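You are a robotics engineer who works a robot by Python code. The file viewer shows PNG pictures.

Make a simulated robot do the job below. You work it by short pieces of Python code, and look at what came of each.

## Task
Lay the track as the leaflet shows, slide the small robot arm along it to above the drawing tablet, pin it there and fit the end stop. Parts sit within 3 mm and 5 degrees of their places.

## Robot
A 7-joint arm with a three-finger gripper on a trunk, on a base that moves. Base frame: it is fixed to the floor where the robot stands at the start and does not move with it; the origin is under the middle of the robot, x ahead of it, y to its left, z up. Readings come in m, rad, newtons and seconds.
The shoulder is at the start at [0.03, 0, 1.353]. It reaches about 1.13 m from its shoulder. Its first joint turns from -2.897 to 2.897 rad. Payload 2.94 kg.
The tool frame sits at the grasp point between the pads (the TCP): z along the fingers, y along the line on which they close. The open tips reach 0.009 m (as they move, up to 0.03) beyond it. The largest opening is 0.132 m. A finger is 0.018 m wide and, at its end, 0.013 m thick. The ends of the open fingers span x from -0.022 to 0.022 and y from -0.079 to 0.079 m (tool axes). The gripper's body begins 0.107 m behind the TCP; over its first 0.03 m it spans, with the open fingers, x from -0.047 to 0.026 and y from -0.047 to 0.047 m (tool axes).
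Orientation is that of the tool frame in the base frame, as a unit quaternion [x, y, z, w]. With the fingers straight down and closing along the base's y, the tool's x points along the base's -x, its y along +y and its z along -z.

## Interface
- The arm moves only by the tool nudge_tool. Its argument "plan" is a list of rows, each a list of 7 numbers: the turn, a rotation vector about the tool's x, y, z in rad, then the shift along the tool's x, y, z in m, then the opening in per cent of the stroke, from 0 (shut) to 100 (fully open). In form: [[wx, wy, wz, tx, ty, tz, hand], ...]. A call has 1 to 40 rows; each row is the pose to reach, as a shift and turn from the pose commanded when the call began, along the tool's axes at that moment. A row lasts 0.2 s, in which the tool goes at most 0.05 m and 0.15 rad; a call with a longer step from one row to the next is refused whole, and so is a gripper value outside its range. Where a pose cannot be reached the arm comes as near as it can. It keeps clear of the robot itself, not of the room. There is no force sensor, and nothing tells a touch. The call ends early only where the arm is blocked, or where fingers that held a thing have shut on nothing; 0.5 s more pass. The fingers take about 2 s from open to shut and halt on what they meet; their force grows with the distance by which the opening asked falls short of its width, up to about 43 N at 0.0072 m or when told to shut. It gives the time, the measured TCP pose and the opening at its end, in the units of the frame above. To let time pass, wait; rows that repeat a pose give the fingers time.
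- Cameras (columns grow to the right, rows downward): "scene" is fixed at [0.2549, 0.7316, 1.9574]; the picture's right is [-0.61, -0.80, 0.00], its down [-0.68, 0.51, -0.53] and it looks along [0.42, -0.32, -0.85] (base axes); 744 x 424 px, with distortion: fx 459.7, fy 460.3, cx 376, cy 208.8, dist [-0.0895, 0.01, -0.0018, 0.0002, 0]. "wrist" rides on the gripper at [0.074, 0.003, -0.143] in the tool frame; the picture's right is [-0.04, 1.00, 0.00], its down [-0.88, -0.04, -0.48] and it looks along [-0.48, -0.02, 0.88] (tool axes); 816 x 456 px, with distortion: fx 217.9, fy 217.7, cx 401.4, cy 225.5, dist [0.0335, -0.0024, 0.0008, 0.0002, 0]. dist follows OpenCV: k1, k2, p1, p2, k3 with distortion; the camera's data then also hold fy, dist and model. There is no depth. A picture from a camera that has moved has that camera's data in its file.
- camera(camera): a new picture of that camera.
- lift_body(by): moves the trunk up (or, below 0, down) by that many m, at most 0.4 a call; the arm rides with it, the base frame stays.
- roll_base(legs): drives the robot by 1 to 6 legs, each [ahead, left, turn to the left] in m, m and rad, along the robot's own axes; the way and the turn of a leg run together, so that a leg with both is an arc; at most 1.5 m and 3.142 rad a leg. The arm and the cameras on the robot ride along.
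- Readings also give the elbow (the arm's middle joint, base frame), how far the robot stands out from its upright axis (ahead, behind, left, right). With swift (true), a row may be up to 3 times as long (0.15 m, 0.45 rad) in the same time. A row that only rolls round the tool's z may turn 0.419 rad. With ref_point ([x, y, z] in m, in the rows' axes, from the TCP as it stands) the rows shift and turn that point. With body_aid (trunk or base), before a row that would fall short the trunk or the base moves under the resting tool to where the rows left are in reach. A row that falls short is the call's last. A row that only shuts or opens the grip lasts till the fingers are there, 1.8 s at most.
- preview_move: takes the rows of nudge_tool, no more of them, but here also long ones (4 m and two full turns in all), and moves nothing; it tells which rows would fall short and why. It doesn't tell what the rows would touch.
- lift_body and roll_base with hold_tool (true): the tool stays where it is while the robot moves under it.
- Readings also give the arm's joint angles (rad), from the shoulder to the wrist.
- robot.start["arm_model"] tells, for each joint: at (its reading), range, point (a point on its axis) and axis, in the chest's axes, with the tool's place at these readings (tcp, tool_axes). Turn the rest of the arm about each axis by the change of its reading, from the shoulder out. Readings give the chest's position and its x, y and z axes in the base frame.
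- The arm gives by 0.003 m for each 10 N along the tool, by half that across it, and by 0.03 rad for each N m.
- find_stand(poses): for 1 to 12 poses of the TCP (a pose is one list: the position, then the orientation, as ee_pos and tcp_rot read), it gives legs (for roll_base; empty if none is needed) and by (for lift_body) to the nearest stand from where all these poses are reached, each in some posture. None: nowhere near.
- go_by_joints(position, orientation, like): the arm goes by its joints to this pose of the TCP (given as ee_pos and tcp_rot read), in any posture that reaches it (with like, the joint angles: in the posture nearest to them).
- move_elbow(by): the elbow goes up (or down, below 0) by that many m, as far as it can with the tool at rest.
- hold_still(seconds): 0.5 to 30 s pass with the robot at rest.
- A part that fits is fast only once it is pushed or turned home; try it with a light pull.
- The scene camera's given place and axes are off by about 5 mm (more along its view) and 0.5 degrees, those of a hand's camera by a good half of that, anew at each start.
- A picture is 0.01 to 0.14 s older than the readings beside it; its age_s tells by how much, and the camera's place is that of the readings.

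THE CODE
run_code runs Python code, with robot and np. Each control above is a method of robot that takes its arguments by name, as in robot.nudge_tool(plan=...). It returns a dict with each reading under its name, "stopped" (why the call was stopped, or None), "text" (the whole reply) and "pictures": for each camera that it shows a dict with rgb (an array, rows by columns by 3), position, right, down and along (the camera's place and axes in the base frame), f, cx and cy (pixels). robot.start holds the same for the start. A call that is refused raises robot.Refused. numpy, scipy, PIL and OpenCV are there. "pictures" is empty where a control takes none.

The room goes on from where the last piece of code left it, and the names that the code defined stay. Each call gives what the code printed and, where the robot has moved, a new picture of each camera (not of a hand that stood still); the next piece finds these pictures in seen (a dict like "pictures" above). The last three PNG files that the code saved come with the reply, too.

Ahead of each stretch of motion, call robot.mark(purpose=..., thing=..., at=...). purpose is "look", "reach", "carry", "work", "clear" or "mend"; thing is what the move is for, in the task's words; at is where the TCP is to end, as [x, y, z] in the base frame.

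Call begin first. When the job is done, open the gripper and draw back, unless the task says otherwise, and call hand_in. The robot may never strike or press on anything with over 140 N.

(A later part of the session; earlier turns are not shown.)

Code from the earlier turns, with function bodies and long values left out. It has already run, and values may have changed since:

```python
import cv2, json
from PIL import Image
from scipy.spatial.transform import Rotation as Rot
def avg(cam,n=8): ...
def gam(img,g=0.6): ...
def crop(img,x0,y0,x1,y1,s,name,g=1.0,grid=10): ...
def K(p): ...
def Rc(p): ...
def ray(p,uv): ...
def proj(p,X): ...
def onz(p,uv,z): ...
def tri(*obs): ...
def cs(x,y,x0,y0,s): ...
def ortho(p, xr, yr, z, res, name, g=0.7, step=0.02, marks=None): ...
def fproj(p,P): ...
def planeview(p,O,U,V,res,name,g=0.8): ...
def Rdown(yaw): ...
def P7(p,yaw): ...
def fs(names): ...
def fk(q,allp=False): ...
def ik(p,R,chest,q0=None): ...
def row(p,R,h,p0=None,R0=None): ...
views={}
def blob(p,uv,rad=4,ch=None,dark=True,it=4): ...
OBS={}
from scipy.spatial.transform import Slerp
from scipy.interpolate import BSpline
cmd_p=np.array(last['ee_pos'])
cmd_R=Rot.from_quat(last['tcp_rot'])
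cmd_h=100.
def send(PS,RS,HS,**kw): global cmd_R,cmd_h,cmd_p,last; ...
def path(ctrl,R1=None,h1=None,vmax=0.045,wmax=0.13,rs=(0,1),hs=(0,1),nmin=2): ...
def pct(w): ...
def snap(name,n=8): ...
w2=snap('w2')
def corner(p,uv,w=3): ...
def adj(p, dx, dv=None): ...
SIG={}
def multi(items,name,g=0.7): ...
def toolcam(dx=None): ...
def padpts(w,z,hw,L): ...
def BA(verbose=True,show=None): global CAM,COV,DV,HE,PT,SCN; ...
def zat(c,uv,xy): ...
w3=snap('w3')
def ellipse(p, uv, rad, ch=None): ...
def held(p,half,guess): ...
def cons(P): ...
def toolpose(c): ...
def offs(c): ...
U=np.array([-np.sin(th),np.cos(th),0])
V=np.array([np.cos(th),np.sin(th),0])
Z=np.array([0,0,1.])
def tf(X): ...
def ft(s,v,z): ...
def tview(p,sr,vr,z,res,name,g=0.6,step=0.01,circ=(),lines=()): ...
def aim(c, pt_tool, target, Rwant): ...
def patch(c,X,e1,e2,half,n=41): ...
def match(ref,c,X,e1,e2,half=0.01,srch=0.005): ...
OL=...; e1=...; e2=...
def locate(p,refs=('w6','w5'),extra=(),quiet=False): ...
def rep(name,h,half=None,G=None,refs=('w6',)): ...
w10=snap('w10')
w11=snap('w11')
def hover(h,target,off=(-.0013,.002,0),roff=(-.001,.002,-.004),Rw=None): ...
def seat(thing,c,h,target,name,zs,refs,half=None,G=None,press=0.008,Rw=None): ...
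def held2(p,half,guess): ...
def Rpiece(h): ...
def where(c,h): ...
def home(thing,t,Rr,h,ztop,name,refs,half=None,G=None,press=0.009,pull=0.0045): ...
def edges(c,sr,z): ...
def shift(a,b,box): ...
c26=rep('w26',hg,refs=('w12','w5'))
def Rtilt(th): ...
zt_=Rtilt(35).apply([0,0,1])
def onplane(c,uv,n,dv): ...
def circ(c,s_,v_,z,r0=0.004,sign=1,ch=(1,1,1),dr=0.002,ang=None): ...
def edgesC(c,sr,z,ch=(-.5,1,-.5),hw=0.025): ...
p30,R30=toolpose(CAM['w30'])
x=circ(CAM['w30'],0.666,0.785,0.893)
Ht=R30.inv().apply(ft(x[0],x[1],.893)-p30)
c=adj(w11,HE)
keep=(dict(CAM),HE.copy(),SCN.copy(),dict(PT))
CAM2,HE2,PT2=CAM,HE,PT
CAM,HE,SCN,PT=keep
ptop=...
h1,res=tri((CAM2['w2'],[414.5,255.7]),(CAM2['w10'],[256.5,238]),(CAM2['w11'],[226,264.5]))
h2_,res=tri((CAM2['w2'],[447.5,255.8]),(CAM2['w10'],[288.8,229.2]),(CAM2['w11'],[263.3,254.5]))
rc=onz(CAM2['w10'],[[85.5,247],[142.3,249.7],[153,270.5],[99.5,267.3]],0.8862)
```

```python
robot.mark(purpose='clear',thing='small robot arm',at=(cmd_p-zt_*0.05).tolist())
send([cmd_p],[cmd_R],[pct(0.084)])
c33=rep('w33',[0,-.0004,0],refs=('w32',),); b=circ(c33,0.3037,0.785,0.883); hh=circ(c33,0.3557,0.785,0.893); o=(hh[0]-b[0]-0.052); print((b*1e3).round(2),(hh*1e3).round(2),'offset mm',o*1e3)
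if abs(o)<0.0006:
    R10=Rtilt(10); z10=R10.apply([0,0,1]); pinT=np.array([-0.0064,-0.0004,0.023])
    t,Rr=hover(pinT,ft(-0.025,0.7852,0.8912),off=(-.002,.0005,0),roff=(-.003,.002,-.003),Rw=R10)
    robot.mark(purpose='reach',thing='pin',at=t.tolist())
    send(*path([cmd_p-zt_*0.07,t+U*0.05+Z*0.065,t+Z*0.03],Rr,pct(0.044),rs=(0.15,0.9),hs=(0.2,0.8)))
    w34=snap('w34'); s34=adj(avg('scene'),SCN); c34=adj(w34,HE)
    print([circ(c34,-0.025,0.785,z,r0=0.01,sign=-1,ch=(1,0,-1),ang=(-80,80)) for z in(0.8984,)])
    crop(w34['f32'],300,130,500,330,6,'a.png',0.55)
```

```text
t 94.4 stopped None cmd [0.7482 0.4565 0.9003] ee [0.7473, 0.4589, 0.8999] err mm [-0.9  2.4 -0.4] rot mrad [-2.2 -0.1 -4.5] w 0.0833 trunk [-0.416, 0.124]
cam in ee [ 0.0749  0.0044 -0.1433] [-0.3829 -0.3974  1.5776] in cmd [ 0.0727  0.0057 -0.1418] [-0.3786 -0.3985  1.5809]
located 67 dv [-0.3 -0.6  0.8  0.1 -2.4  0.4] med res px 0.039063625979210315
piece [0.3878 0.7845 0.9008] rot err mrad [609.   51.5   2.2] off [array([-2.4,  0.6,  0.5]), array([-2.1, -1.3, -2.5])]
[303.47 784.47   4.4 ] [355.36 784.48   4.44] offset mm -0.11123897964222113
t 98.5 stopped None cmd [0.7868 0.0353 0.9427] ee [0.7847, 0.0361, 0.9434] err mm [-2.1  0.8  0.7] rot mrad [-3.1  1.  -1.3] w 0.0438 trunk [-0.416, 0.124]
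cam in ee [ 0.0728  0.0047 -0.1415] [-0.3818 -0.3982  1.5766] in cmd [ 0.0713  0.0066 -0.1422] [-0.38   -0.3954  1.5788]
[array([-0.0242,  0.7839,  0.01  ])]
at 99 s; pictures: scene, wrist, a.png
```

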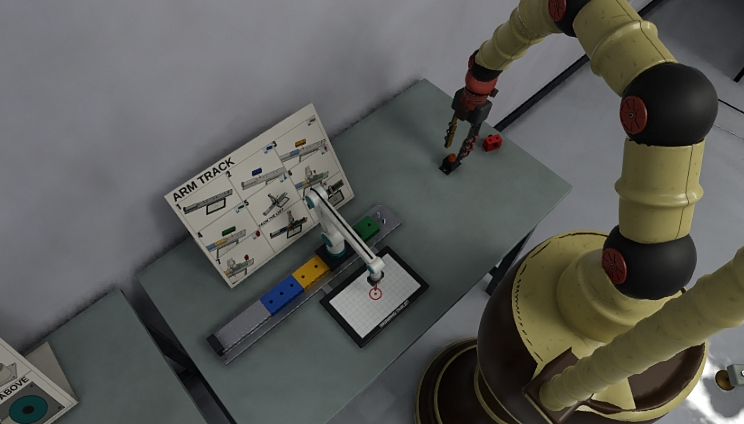

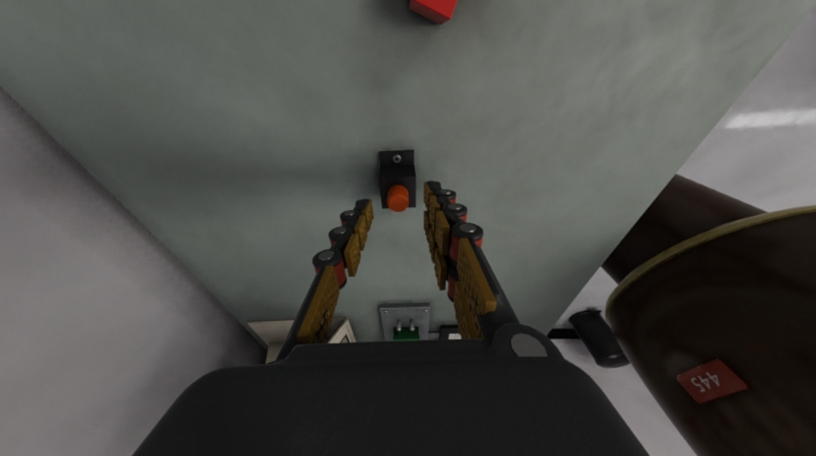

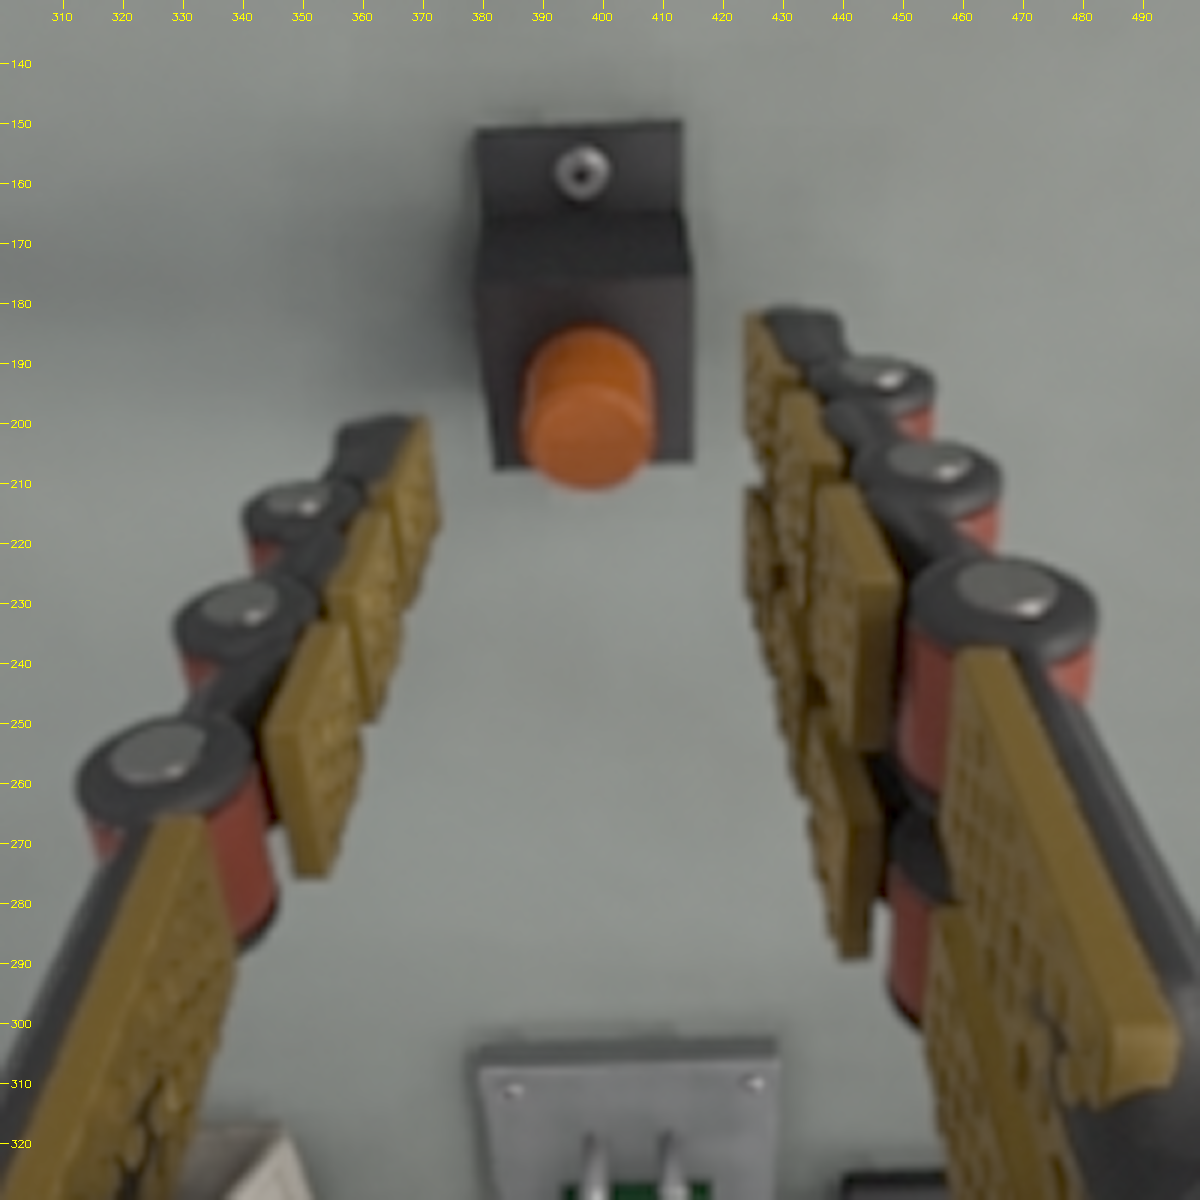

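```python
hc=tf(onz(c34,[[378.5,176.5],[415,175.3],[415,206.3],[381.7,207.7]],0.877)); print(hc,hc.mean(0),tf(h1),tf(onz(c34,[397.5,202.3],0.8984)))
pc=tf(onz(c34,[397.5,202.3],0.8984))
tp,Rp=aim(c34,pinT,ft(pc[0],pc[1],0.8912),R10); print(tp-cmd_p)
send(*path([tp],Rp,vmax=0.016))
w35=snap('w35'); c35=adj(w35,HE); print(offs(c35),offs(c34))
def overlay(p,x0,y0,x1,y1,s,name,curves,g=0.55):
    crop(p['f32'],x0,y0,x1,y1,s,name,g); im=np.array(Image.open(name))
    for uv in curves:
        for q in uv: cv2.circle(im,(int((q[0]-x0+.5)*s),int((q[1]-y0+.5)*s)),1,(0,255,255),-1)
    Image.fromarray(im).save(name)
def ring(C,ax,r,n=24):
    a=np.cross(ax,[0,1,0]);a/=np.linalg.norm(a);b=np.cross(ax,a);t=np.linspace(0,2*np.pi,n,endpoint=False); return C+r*(np.cos(t)[:,None]*a+np.sin(t)[:,None]*b)
up=R10.inv().apply(Z); tc=toolcam()
overlay(w35,340,160,460,260,10,'a.png',[fproj(tc,ring(pinT+up*0.0072,up,0.01)),fproj(tc,ring(pinT-up*0.0142,up,0.01)),fproj(tc,padpts(.0438+.0015,.029,.009,.025))])
```

```text
[[-0.0408  0.8016  0.877 ]
 [-0.0405  0.7666  0.877 ]
 [-0.005   0.7665  0.877 ]
 [-0.0048  0.802   0.877 ]] [-0.0228  0.7842  0.877 ] [-0.0455  0.7695  0.8764] [-0.0243  0.7841  0.8984]
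[ 0.0005 -0.0009 -0.0297]
t 99.3 stopped None cmd [0.7873 0.0345 0.9131] ee [0.7833, 0.0355, 0.913] err mm [-4.   1.  -0.1] rot mrad [ 0.8  5.3 -3.6] w 0.0438 trunk [-0.416, 0.124]
cam in ee [ 0.074   0.0028 -0.1432] [-0.3814 -0.4     1.5792] in cmd [ 0.0728  0.0064 -0.1428] [-0.3851 -0.3986  1.5845]
(array([-0.0034,  0.0011,  0.0005]), array([ 0.0015,  0.0054, -0.0053])) (array([-0.0037,  0.002 , -0.0003]), array([-0.0031,  0.0013, -0.    ]))
at 99 s; pictures: scene, wrist, a.png
```

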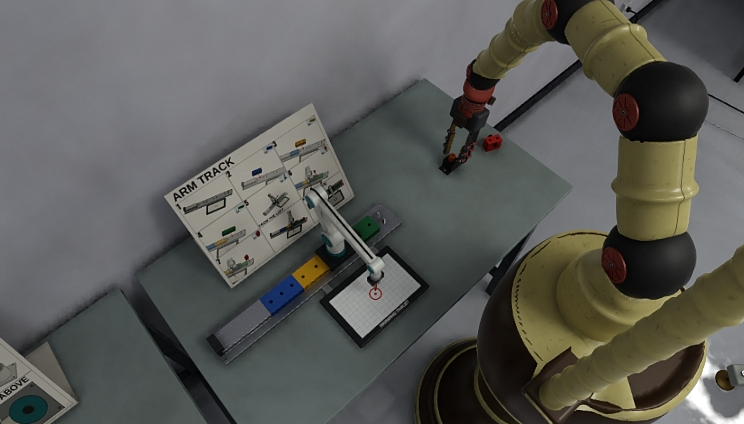

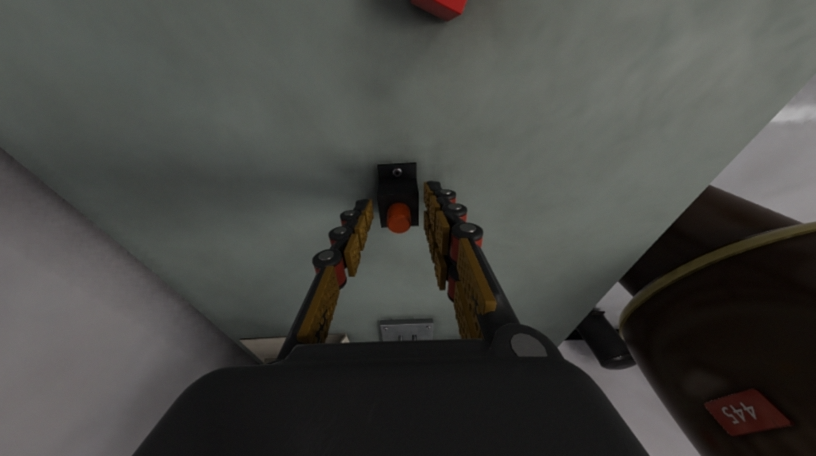

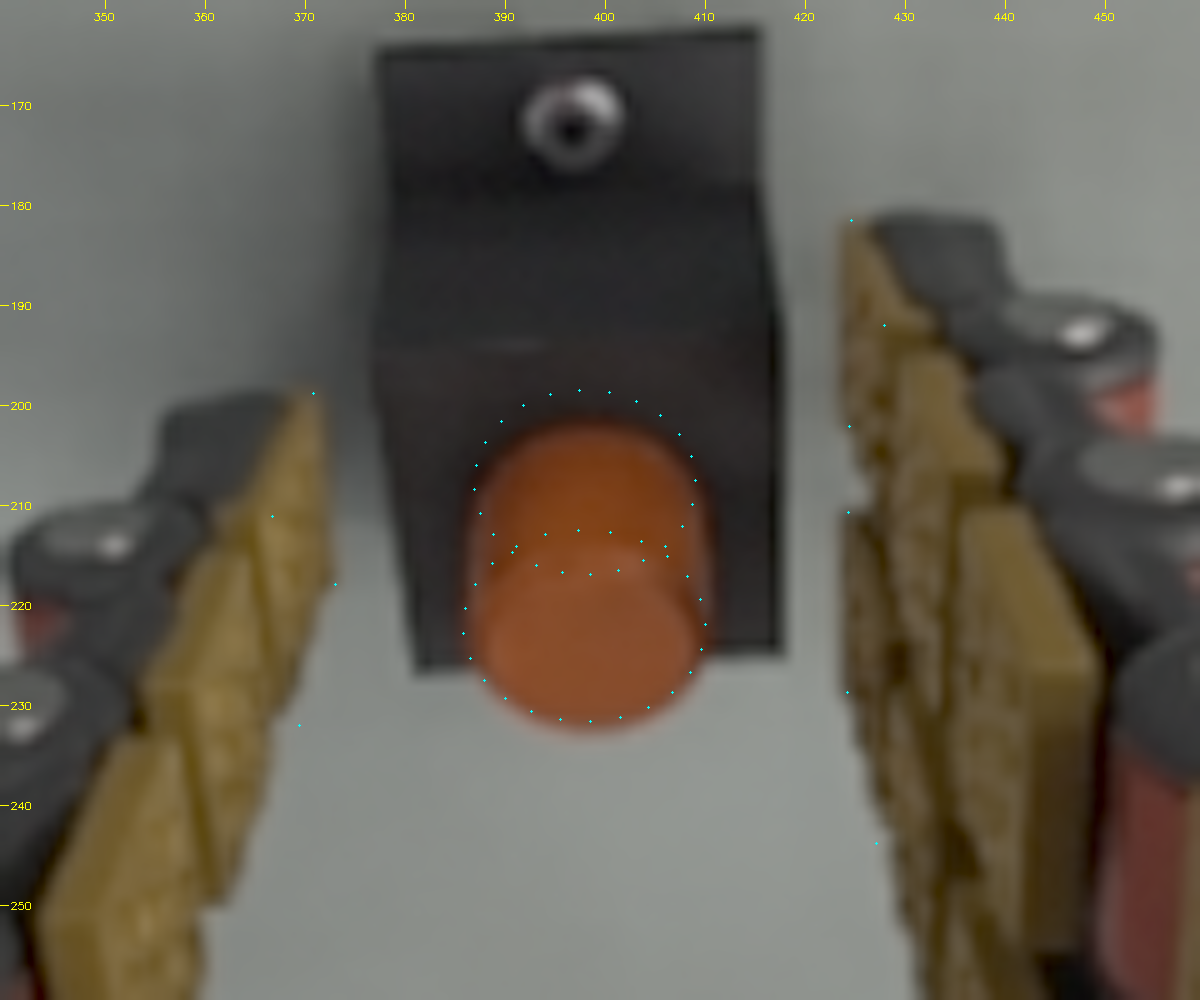

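```python
a34=adj(w34,HE2);a35=adj(w35,HE2)
X,res=tri((CAM2['w2'],[414.5,255.7]),(CAM2['w10'],[256.5,238]),(CAM2['w11'],[226,264.5]),(a34,[415,175.3]),(a35,[418.3,193.3])); print(tf(X),res)
X,res=tri((CAM2['w2'],[433.7,279.7]),(CAM2['w10'],[271.7,258.3]),(CAM2['w11'],[242,292]),(a34,[397.5,202.3]),(a35,[398.2,223.5])); print(tf(X),res)
for z in(0.876,0.878,0.88):
    q=tf(onz(CAM2['w2'],[[414.5,255.7],[447.5,255.8],[445.3,280.8],[415.7,280]],z)); print(z,q[:,:2].round(4).tolist(),q.mean(0))
    q=tf(onz(CAM2['w11'],[[226,264.5],[263.3,254.5],[286,285.5]],z)); print(z,q[:,:2].round(4).tolist(),(q[0]+q[2])/2)
    q=tf(onz(c35,[[376.3,194.8],[418.3,193.3],[418.3,225.3],[380.8,227.2]],z)); print(z,q[:,:2].round(4).tolist(),q.mean(0))
print(tf(onz(c35,[398.2,223.5],0.8984)),tf(toolpose(c35)[0]+toolpose(c35)[1].apply(pinT)))
```

```text
[-0.0425  0.7671  0.8804] [array([3.1, 0.1]), array([-1. , -0.4]), array([-2.3,  0.3]), array([-0.5, -0.6]), array([-1.3, -2. ])]
[-0.0243  0.7844  0.8992] [array([0.8, 0. ]), array([-0.2, -0.1]), array([-1. , -0.2]), array([-0.5,  0.2]), array([-0.4, -0.7])]
0.876 [[-0.0455, 0.7702], [-0.0079, 0.7692], [-0.0058, 0.8065], [-0.0419, 0.8063]] [-0.0253  0.7881  0.876 ]
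0.876 [[-0.0457, 0.7695], [-0.0102, 0.7691], [-0.01, 0.8052]] [-0.0279  0.7874  0.876 ]
0.876 [[-0.0387, 0.8025], [-0.0382, 0.7658], [-0.0024, 0.7658], [-0.0022, 0.8024]] [-0.0204  0.7841  0.876 ]
0.878 [[-0.0457, 0.7688], [-0.0084, 0.7678], [-0.0064, 0.8047], [-0.0421, 0.8045]] [-0.0257  0.7864  0.878 ]
0.878 [[-0.0434, 0.7686], [-0.0083, 0.7682], [-0.0081, 0.8038]] [-0.0257  0.7862  0.878 ]
0.878 [[-0.0398, 0.8022], [-0.0393, 0.766], [-0.004, 0.7659], [-0.0038, 0.8021]] [-0.0217  0.7841  0.878 ]
0.88 [[-0.0459, 0.7673], [-0.009, 0.7663], [-0.007, 0.8029], [-0.0424, 0.8027]] [-0.026   0.7848  0.88  ]
0.88 [[-0.041, 0.7676], [-0.0064, 0.7672], [-0.0062, 0.8024]] [-0.0236  0.785   0.88  ]
0.88 [[-0.041, 0.8019], [-0.0405, 0.7661], [-0.0056, 0.7661], [-0.0054, 0.8019]] [-0.0231  0.784   0.88  ]
[-0.0233  0.7843  0.8984] [-0.0251  0.7843  0.8921]
at 99 s; pictures: none, as the robot has not moved
```

```python
tp=tp+U*0.001+Z*0.0014
send([tp,tp],[Rp,Rp],[pct(0.036),pct(0.0122)])
w36=snap('w36'); c36=adj(w36,HE); print(offs(c36))
overlay(w36,340,160,460,280,9,'a.png',[fproj(tc,ring(pinT+up*0.0065,up,0.01)),fproj(tc,ring(pinT-up*0.0135,up,0.01)),fproj(tc,padpts(.02,.029,.009,.025))])
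```

```text
t 100.9 stopped None cmd [0.7872 0.0355 0.9145] ee [0.7853, 0.036, 0.9145] err mm [-1.9  0.5  0. ] rot mrad [ 3.6  5.7 -6.4] w 0.0199 trunk [-0.416, 0.124]
cam in ee [ 0.0723  0.0042 -0.142 ] [-0.382  -0.3977  1.5772] in cmd [ 0.0721  0.006  -0.1416] [-0.3874 -0.3994  1.5848]
(array([-0.0032,  0.0022, -0.0004]), array([ 0.0033,  0.0066, -0.0054]))
at 101 s; pictures: scene, wrist, a.png
```

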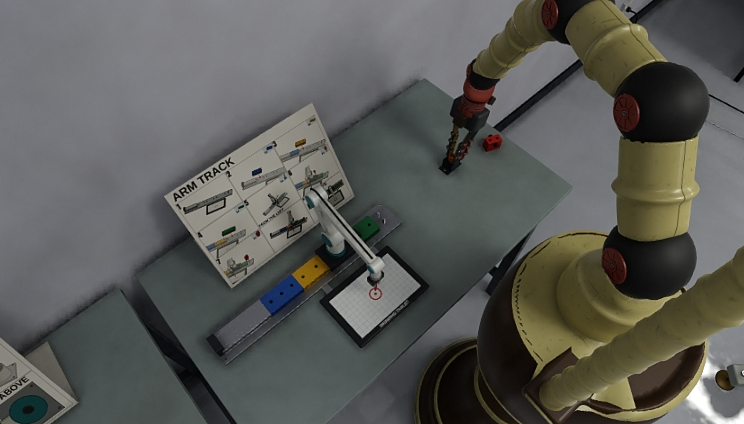

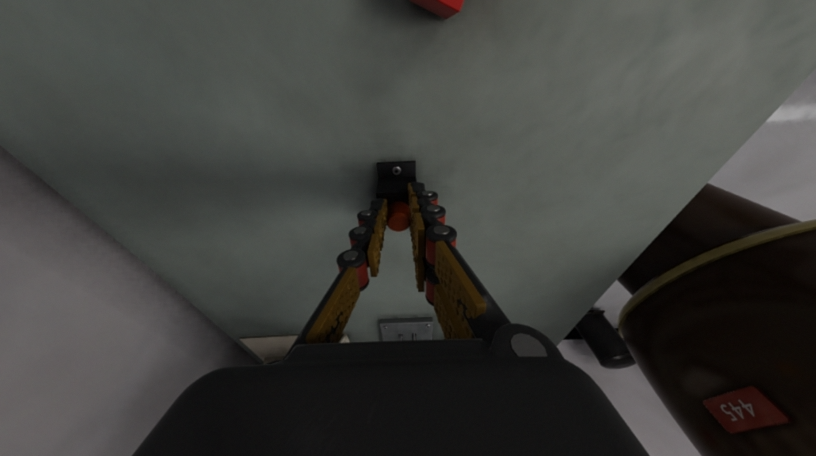

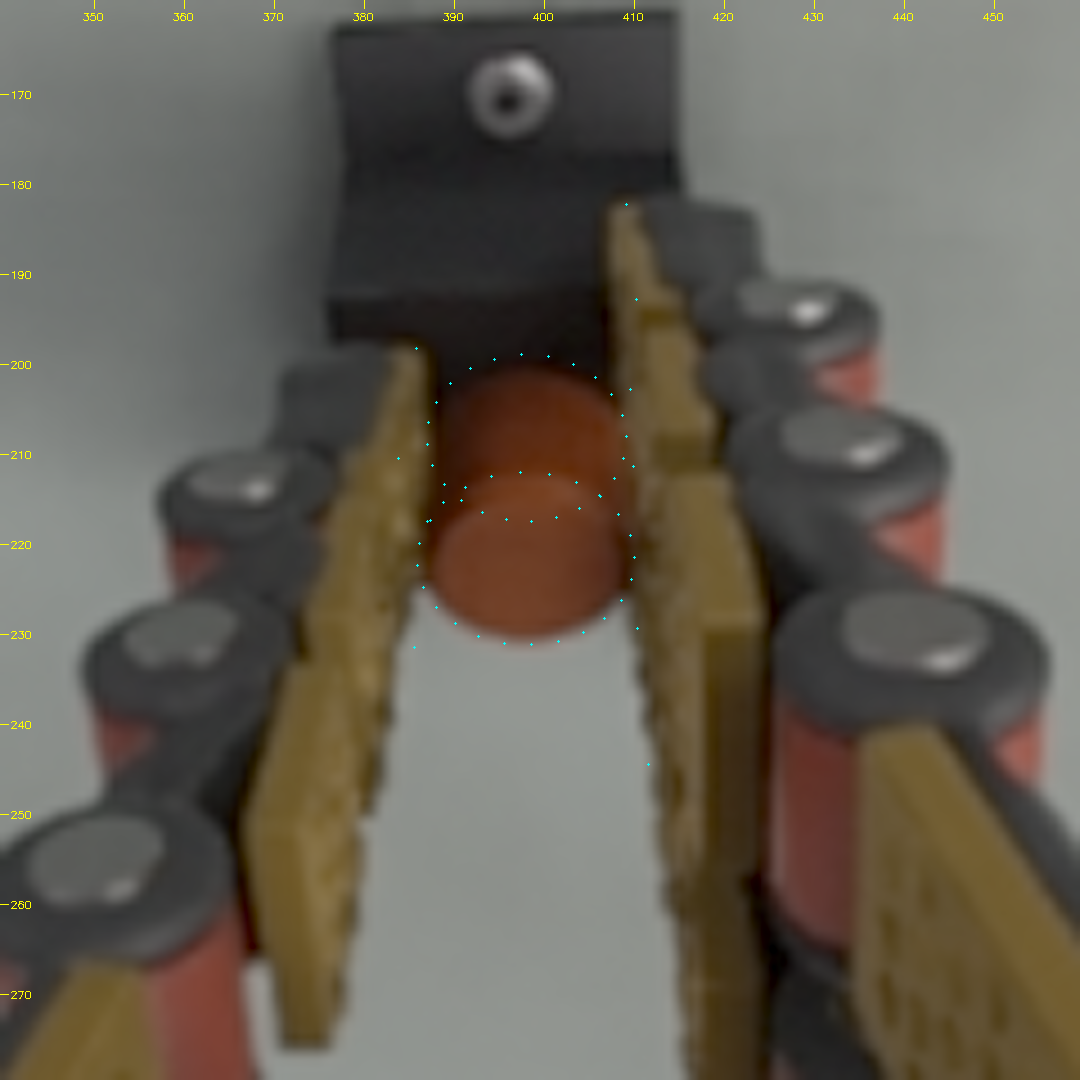

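```python
t,Rr=hover(pinT,ft(0.3553,0.7845,0.9455),off=(-.002,.0007,0),roff=(-.001,.001,-.004),Rw=R10)
robot.mark(purpose='carry',thing='pin',at=(t-Z*0.039).tolist())
p0=cmd_p.copy(); R0=cmd_R
up_=[p0+Z*z for z in(0.003,0.010,0.020,0.032)]
# continue from the top of the straight lift
C=np.array([p0+Z*0.032,p0+Z*0.075,t-U*0.06+Z*0.02,t]); D=BSpline([0,0,0,.5,1,1,1],C,2)(np.linspace(0,1,500)); sl_=np.r_[0,np.cumsum(np.linalg.norm(np.diff(D,axis=0),axis=1))]
st=np.array([.016,.022,.03,.038,.042,.042,.042,.04,.034,.026,.018,.01,.004]); u=np.cumsum(st)/st.sum(); print(sl_[-1],st.sum())
PS=up_+[np.array([np.interp(a*sl_[-1],sl_,D[:,i]) for i in range(3)]) for a in u]
sl=Slerp([0,1],Rot.concatenate([R0,Rr]))
send(PS,[R0]*4+[sl(min(a,1)) for a in u],[cmd_h]*len(PS))
c37=rep('w37',pinT,refs=('w26','w28')); s37=adj(avg('scene'),SCN)
overlay(c37,340,140,460,260,9,'a.png',[fproj(tc,ring(pinT+up*0.0065,up,0.01)),fproj(tc,ring(pinT-up*0.0135,up,0.01)),fproj(tc,ring(pinT-up*0.0435,up,0.0035,12)),fproj(c37,ring(ft(0.3554,0.7845,0.893),Z,0.0044,12))],0.45)
crop(s37['f32'],290,140,420,280,8,'b.png',0.55)
```

```text
0.3974597333603683 0.3640000000000001
t 105.3 stopped None cmd [0.7517 0.4138 0.967 ] ee [0.7512, 0.4159, 0.9668] err mm [-0.5  2.1 -0.2] rot mrad [ 0.1  4.3 -2. ] w 0.0199 trunk [-0.416, 0.124]
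cam in ee [ 0.0731  0.0034 -0.1424] [-0.3799 -0.3997  1.5757] in cmd [ 0.0712  0.0033 -0.1418] [-0.3829 -0.3977  1.5792]
located 60 dv [-1.1 -1.6  1.  -0.1 -0.7  0. ] med res px 0.0557065714423004
piece [0.3559 0.785  0.9461] rot err mrad [174.7  16.7   3.3] off [array([-1.6,  1.3,  0.6]), array([-0.1,  1.6, -0.6])]
at 105 s; pictures: scene, wrist, a.png, b.png
```

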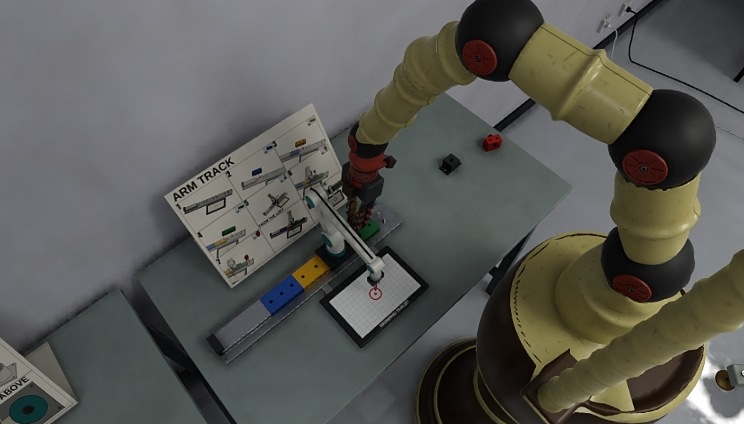

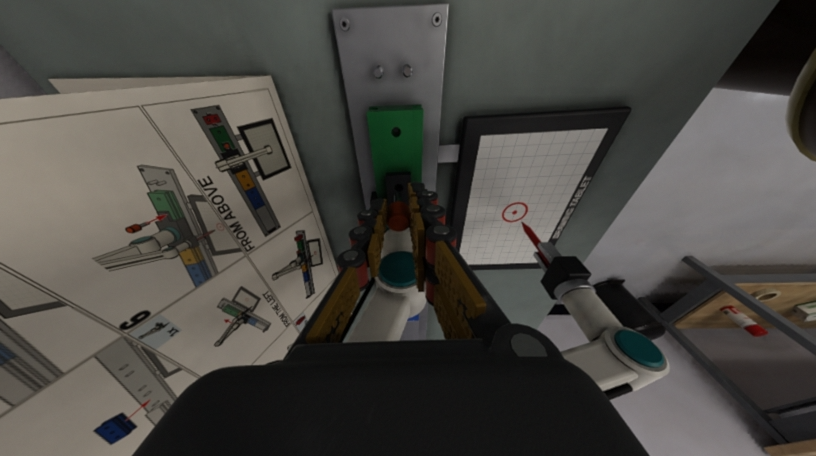

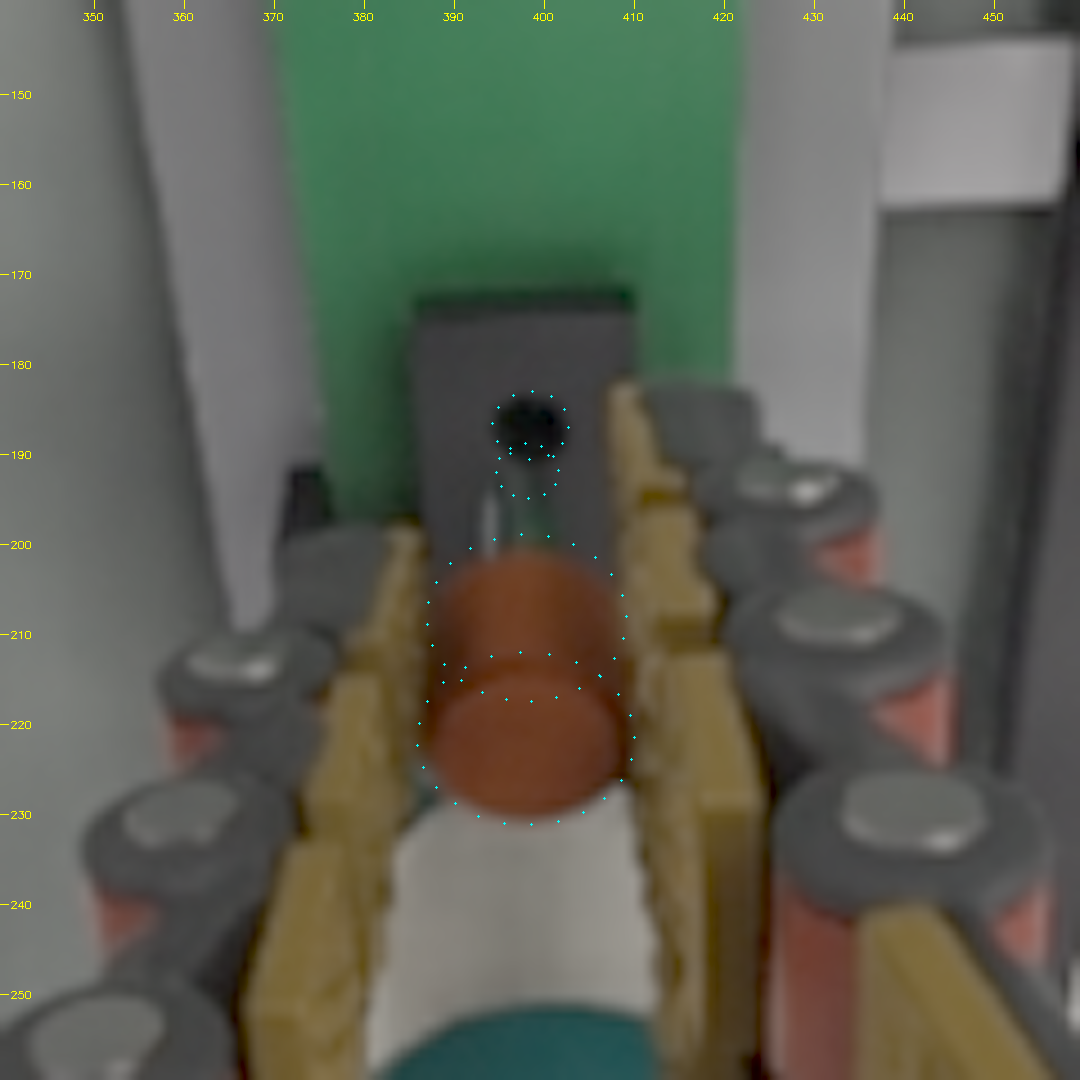

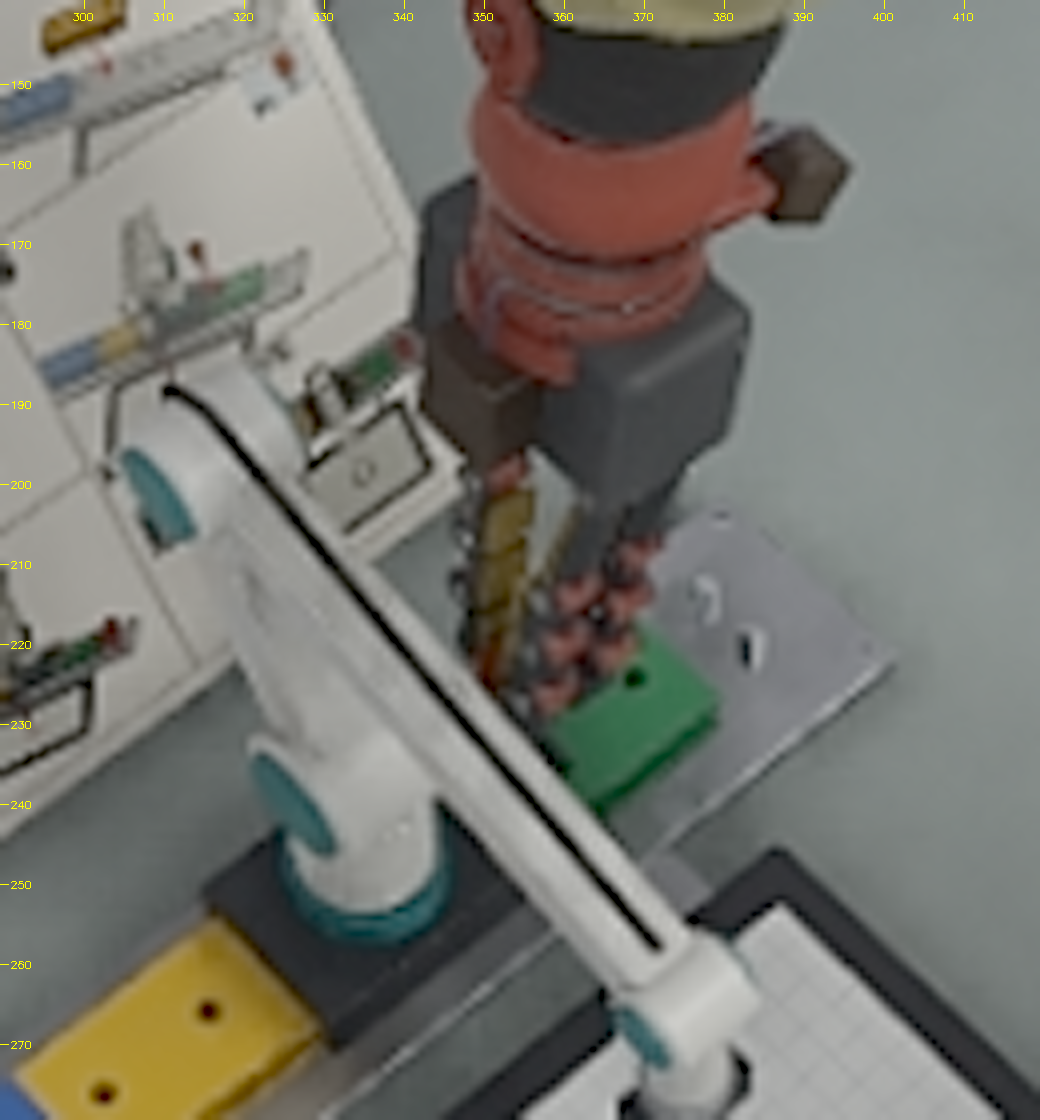

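```python
print('pin shift in grip',shift(w36['f32'][...,[0,0,0]]-w36['f32'][...,[2,2,2]],c37['f32'][...,[0,0,0]]-c37['f32'][...,[2,2,2]],(389,196,407,235)))
for v,g,rad in(('w2',(409.5,255.2),2.0),('w3',(473.3,322.8),2.2),('w34',(396.4,158.5),2.6),('w35',(396.8,172.4),2.8),('w36',(396,170.6),2.8)):
    OBS[(v,'hA')]=blob(views[v],g,rad); print(v,OBS[(v,'hA')])
OBS[('w2','hA')]=np.array([409.5,255.1]);OBS[('w3','hA')]=np.array([473.4,322.7]);OBS[('w34','hA')]=np.array([396.5,158.4]);OBS[('w35','hA')]=np.array([396.9,172.3]);OBS[('w36','hA')]=np.array([396.1,170.5])
OBS[('w1','hA')]=np.array(cs(563,513,350,130,7)); OBS[('w1','hB')]=np.array(cs(712,494,350,130,7))
OBS[('w11','hB')]=np.array([296.3,251.4]); OBS[('s0','hB')]=np.array(cs(592,561,360,90,7)); SIG['hA']=SIG['hB']=0.25
for k in(('w1','hA'),('w1','hB'),('s0','hB')): SIG[k]=0.6
OBS[('w34','sB')]=np.array([385.3,311.3]); OBS[('w34','sA')]=np.array([425.3,310.2])
keep=(dict(CAM),HE.copy(),SCN.copy(),dict(PT)); cons1=cons
def cons(P): return cons1(P)+[(P['hA'][2]-P['hB'][2])/1e-4,(P['hA']-P['hB'])@V/2e-4]
BA(show=['h'])
CAM2,HE2,PT2=CAM,HE,PT
CAM,HE,SCN,PT=keep
print(tf(PT2['hA']),tf(PT2['hB']))
mid=tf((PT2['hA']+PT2['hB'])/2); pp,R=toolpose(CAM2['w36']); print('axis',mid,'pinT was at',tf(pp+R.apply(pinT)))
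print('top ray',[tf(onz(CAM2['w36'],[398.0,221.4],z)) for z in(.898,.899,.9)], 'near rim',[tf(onz(CAM2['w36'],[397.8,200.4],z)) for z in(.879,.88,.881)])
print('holder edge',[tf(onz(CAM2['w36'],[397,192],z)) for z in(.879,.88,.881)])
print('tab hole',circ(c37,0.3554,0.7845,0.893,ang=(70,290)),'green',circ(c37,0.3035,0.7845,0.883))
crop(c37['f32']*2,380,175,416,211,28,'a.png',0.7,2)
```

```text
pin shift in grip [-1.022 -0.367]
w2 [409.5282 255.3871]
w3 [474.     323.6959]
w34 [396.2953 158.8681]
w35 [396.6576 173.0102]
w36 [395.8687 170.9709]
cost 25.4 scene [-0.3  2.3  2.4 -1.4  2.1 -0.6] HE [ 2.8 -0.9 -2.8 -1.1  1.5  1.2] sd [0.4 0.6 0.9 1.2 1.1 1.2]
w0 [ 0.1  0.8 -0.3  0.1  1.1 -0.3]
w1 [-0.  -0.2  0.5  1.3 -0.3  2. ]
w10 [-0.4  0.1 -0.7  1.1  2.1  0.6]
w11 [ 0.3 -0.4 -0.5 -0.7 -0.1  0.2]
w2 [-0.  -0.1  0.5 -0.3  0.5 -1.8]
w26 [-0.3  0.4 -0.   1.2  1.5  0.2]
w3 [-0.1  0.2  0.2  0.5  0.   0.6]
w34 [ 0.2 -0.4  0.5  3.1 -0.5 -2.9]
w35 [ 0.4  0.  -0.   0.  -1.1 -0.5]
w36 [-0.  -0.3 -0.1 -1.1  0.1  0.1]
w5 [-0.   0.2  0.   1.1  0.1 -0. ]
w6 [-0.1 -0.  -0.1 -0.1  0.   1. ]
w7 [-0.   0.  -0.1  0.1 -0.3 -0. ]
hA [0.7856 0.0219 0.8554] [0.4 0.4 1.2] {'w2': [0.2, -0.2], 'w3': [0.2, 0.2], 'w34': [0.1, -0.2], 'w35': [-0.1, -0.0], 'w36': [0.0, -0.1], 'w1': [0.3, 0.1]}
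hB [0.781  0.072  0.8554] [0.4 0.7 1.2] {'w1': [0.1, 0.1], 'w11': [0.0, 0.0], 's0': [0.2, -0.4]}
[-0.0493  0.7843  0.8554] [0.0011 0.7843 0.8554]
axis [-0.0241  0.7843  0.8554] pinT was at [-0.0239  0.7842  0.8931]
top ray [array([-0.0232,  0.7842,  0.898 ]), array([-0.024 ,  0.7841,  0.899 ]), array([-0.0247,  0.7841,  0.9   ])] near rim [array([-0.0319,  0.7838,  0.879 ]), array([-0.0325,  0.7838,  0.88  ]), array([-0.0332,  0.7838,  0.881 ])]
holder edge [array([-0.0404,  0.784 ,  0.879 ]), array([-0.0409,  0.784 ,  0.88  ]), array([-0.0415,  0.7839,  0.881 ])]
tab hole [0.3559 0.7846 0.0043] green [0.3037 0.7847 0.0043]
at 105 s; pictures: a.png
```

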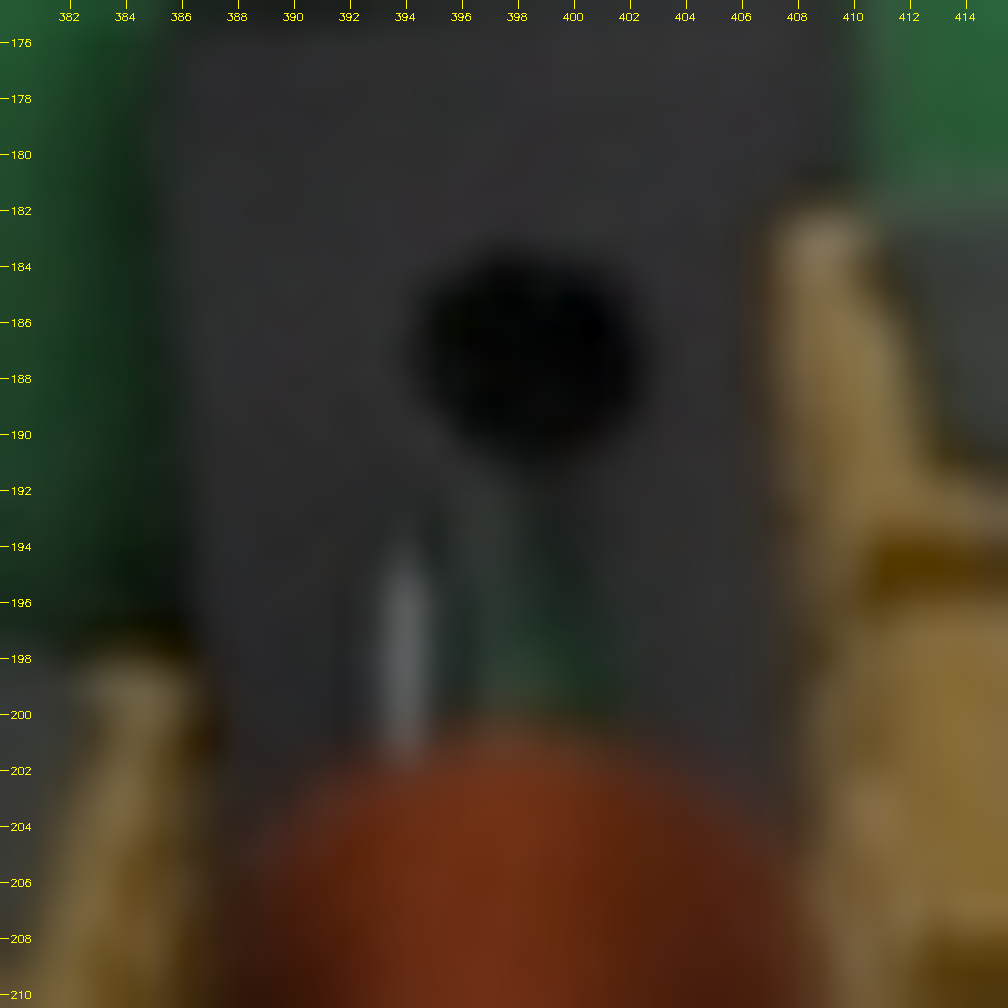

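```python
m=avg('wrist',40); c37['f32']=m['f32']; c37.pop('gray',None)
st_=lambda im,a,b:((im-a)/(b-a)*255).clip(0,255)
multi([(st_(m['f32'],2,24),382,178,414,236,18),(st_(m['f32'],0,60),382,178,414,236,18),(st_(w36['f32'],0,80),382,178,414,236,18)],'a.png',1.0)
pp,R=toolpose(CAM2['w36']) ; c36b=CAM2['w36']
axis36=np.array([ft(mid[0],mid[1],z) for z in(0.899,0.88,0.87,0.86,0.856,0.85)]); print(fproj(c36b,axis36))
for r_ in(192,194,196,198,199): print(r_,m['f32'][r_,389:407].mean(1).round(1))
planeview(CAM['w26'],OL+e1*0.11+e2*0.17,-e1*0.08,-e2*0.08,0.0001,'b.png');
```

```text
[[397.7757 221.2864]
 [397.7548 208.4087]
 [397.7449 202.3809]
 [397.7355 196.795 ]
 [397.732  194.6735]
 [397.7268 191.6036]]
192 [10.7 10.4 10.4 10.1  9.8 10.3 10.2 11.6 11.6  8.3  6.2  7.6  9.8 10.8 11.3 11.8 12.3 12.2]
194 [10.   9.9  9.8  9.7 10.4 13.3  8.6 11.4 12.9  9.9  7.   7.1  8.5 10.7 11.  11.5 12.2 12.4]
196 [10.   9.8  9.6  9.3 15.1 28.6 15.3  9.9 12.2 10.5  8.1  7.2  8.8 10.6 11.3 11.9 12.5 12.4]
198 [ 9.7  9.7  9.6  9.3 17.3 30.6 15.3  9.1 12.4 12.9 11.   8.6  8.9 10.4 11.1 11.8 11.9 11.7]
199 [ 9.7  9.6  9.1  8.7 16.4 29.2 14.7  9.2 14.  14.5 12.   9.   8.8  9.9 10.7 11.4 12.  11.6]
at 105 s; pictures: a.png, b.png
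```

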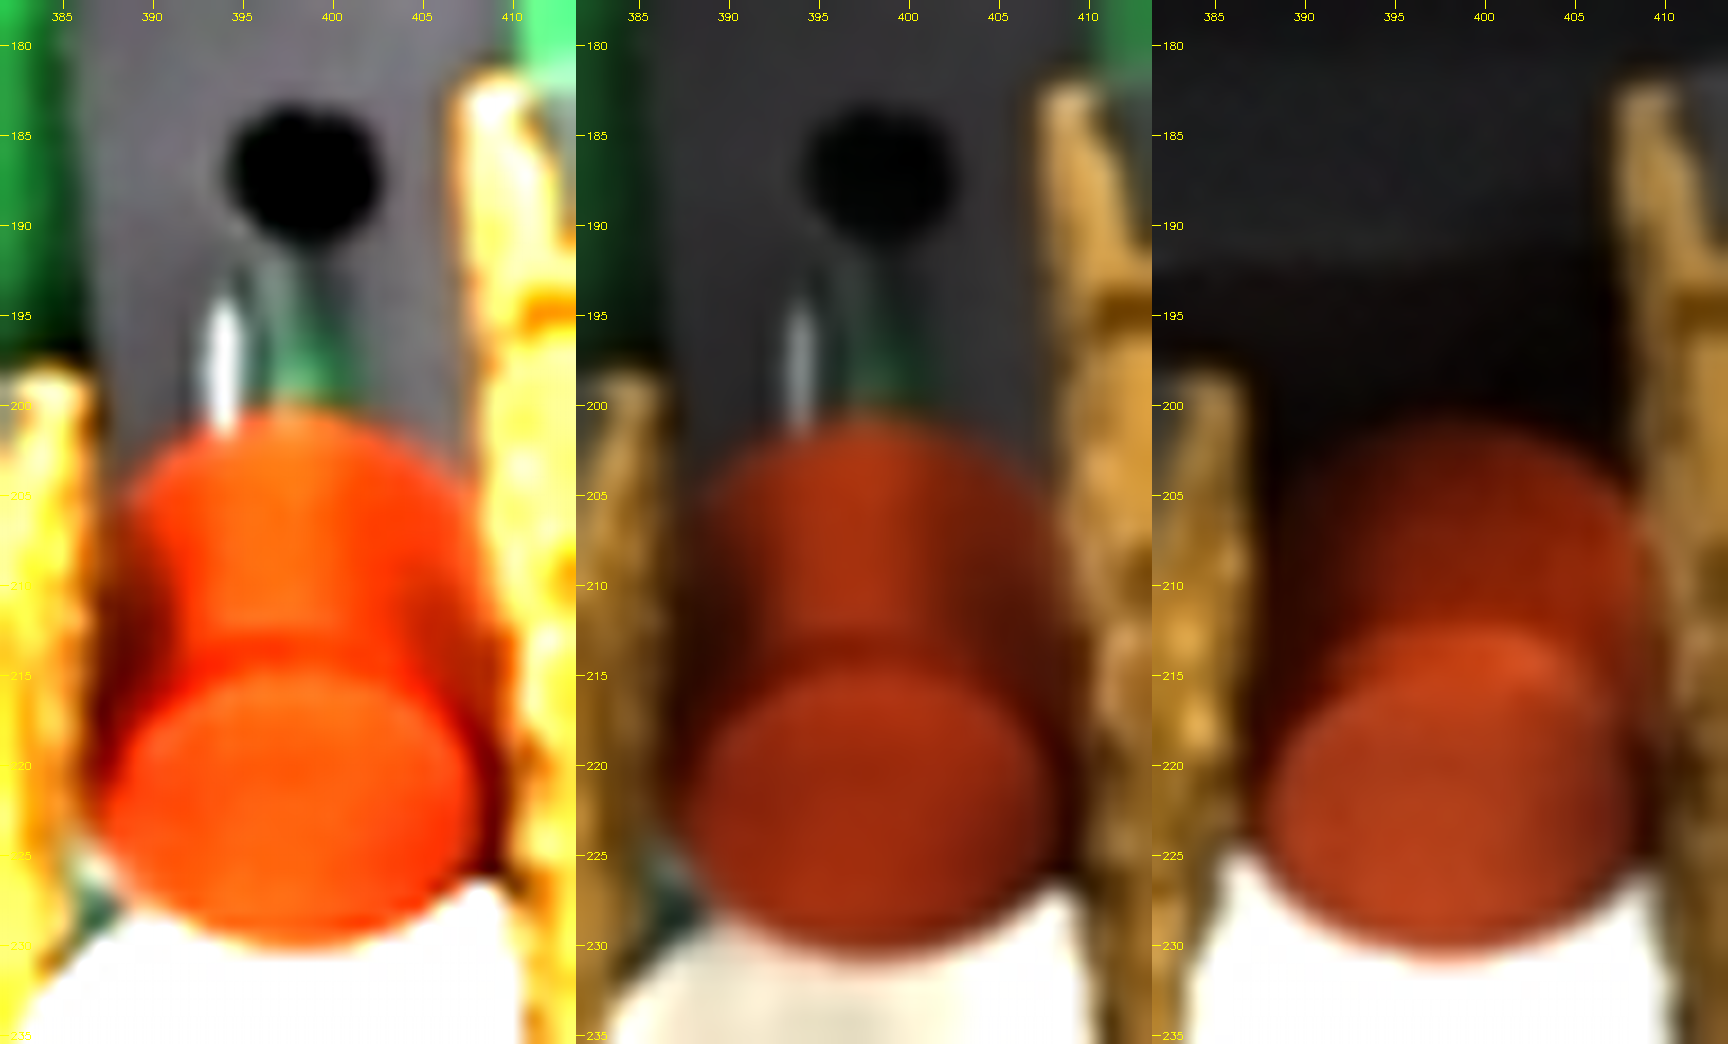

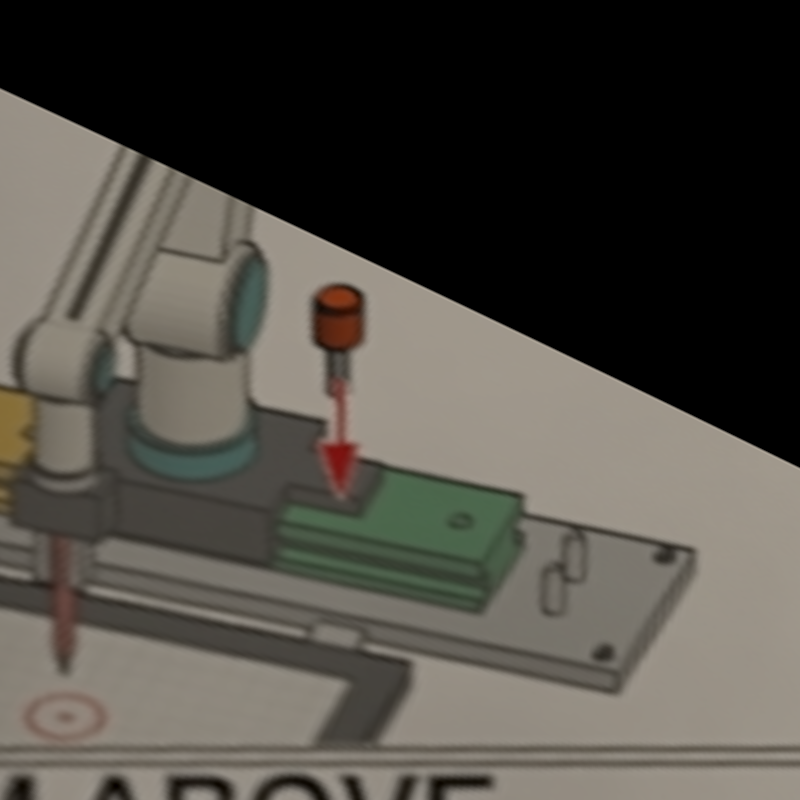

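```python
def totool(c,X): return tc['position']+Rc(tc)@(Rc(c).T@(X-c['position']))
tipT=totool(c36b,ft(mid[0],mid[1]+0.0003,0.853)); botT=totool(c36b,ft(mid[0],mid[1]+0.0001,0.880)); print(tipT,botT)
pp,R=toolpose(c37); print('tip',tf(pp+R.apply(tipT)),'bot',tf(pp+R.apply(botT)))
ax=R10.apply(botT-tipT); ax/=np.linalg.norm(ax); Rw=Rot.from_rotvec(np.cross(ax,Z))*R10; print(np.cross(ax,Z))
tp,Rp=aim(c37,botT,ft(0.3558,0.7846,0.893),Rw); print(tp-cmd_p)
zs=(0.036,0.032,0.028,0.025,0.022)
send([tp+Z*z for z in zs],[Rp]*len(zs),[cmd_h]*len(zs))
c38=rep('w38',tipT,refs=('w37',))
multi([(st_(c37['f32'],0,60),376,172,420,236,16),(st_(c38['f32'],0,60),376,172,420,236,16)],'a.png',0.8)
```

```text
[ 0.0011 -0.001   0.0624] [-0.0038 -0.0007  0.0359]
tip [0.3554 0.7856 0.906 ] bot [0.3556 0.7853 0.933 ]
[ 0.0064  0.0122 -0.    ]
[-0.0003 -0.0001 -0.0401]
t 106.8 stopped None cmd [0.7514 0.4138 0.949 ] ee [0.7499, 0.4151, 0.9493] err mm [-1.5  1.3  0.3] rot mrad [-1.2 -3.1  4.5] w 0.0199 trunk [-0.416, 0.124]
cam in ee [ 0.0745  0.0025 -0.1421] [-0.3837 -0.3993  1.5804] in cmd [ 0.0728  0.0038 -0.1422] [-0.3816 -0.3985  1.5752]
located 88 dv [-1.2 -0.4  1.3 -1.8 -2.2 -0.3] med res px 0.03853892540917059
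piece [0.3549 0.7846 0.8882] rot err mrad [178.7  23.8   2.1] off [array([-1.7,  0.6,  0.8]), array([-1.6, -2.7,  2.1])]
at 107 s; pictures: scene, wrist, a.png
```

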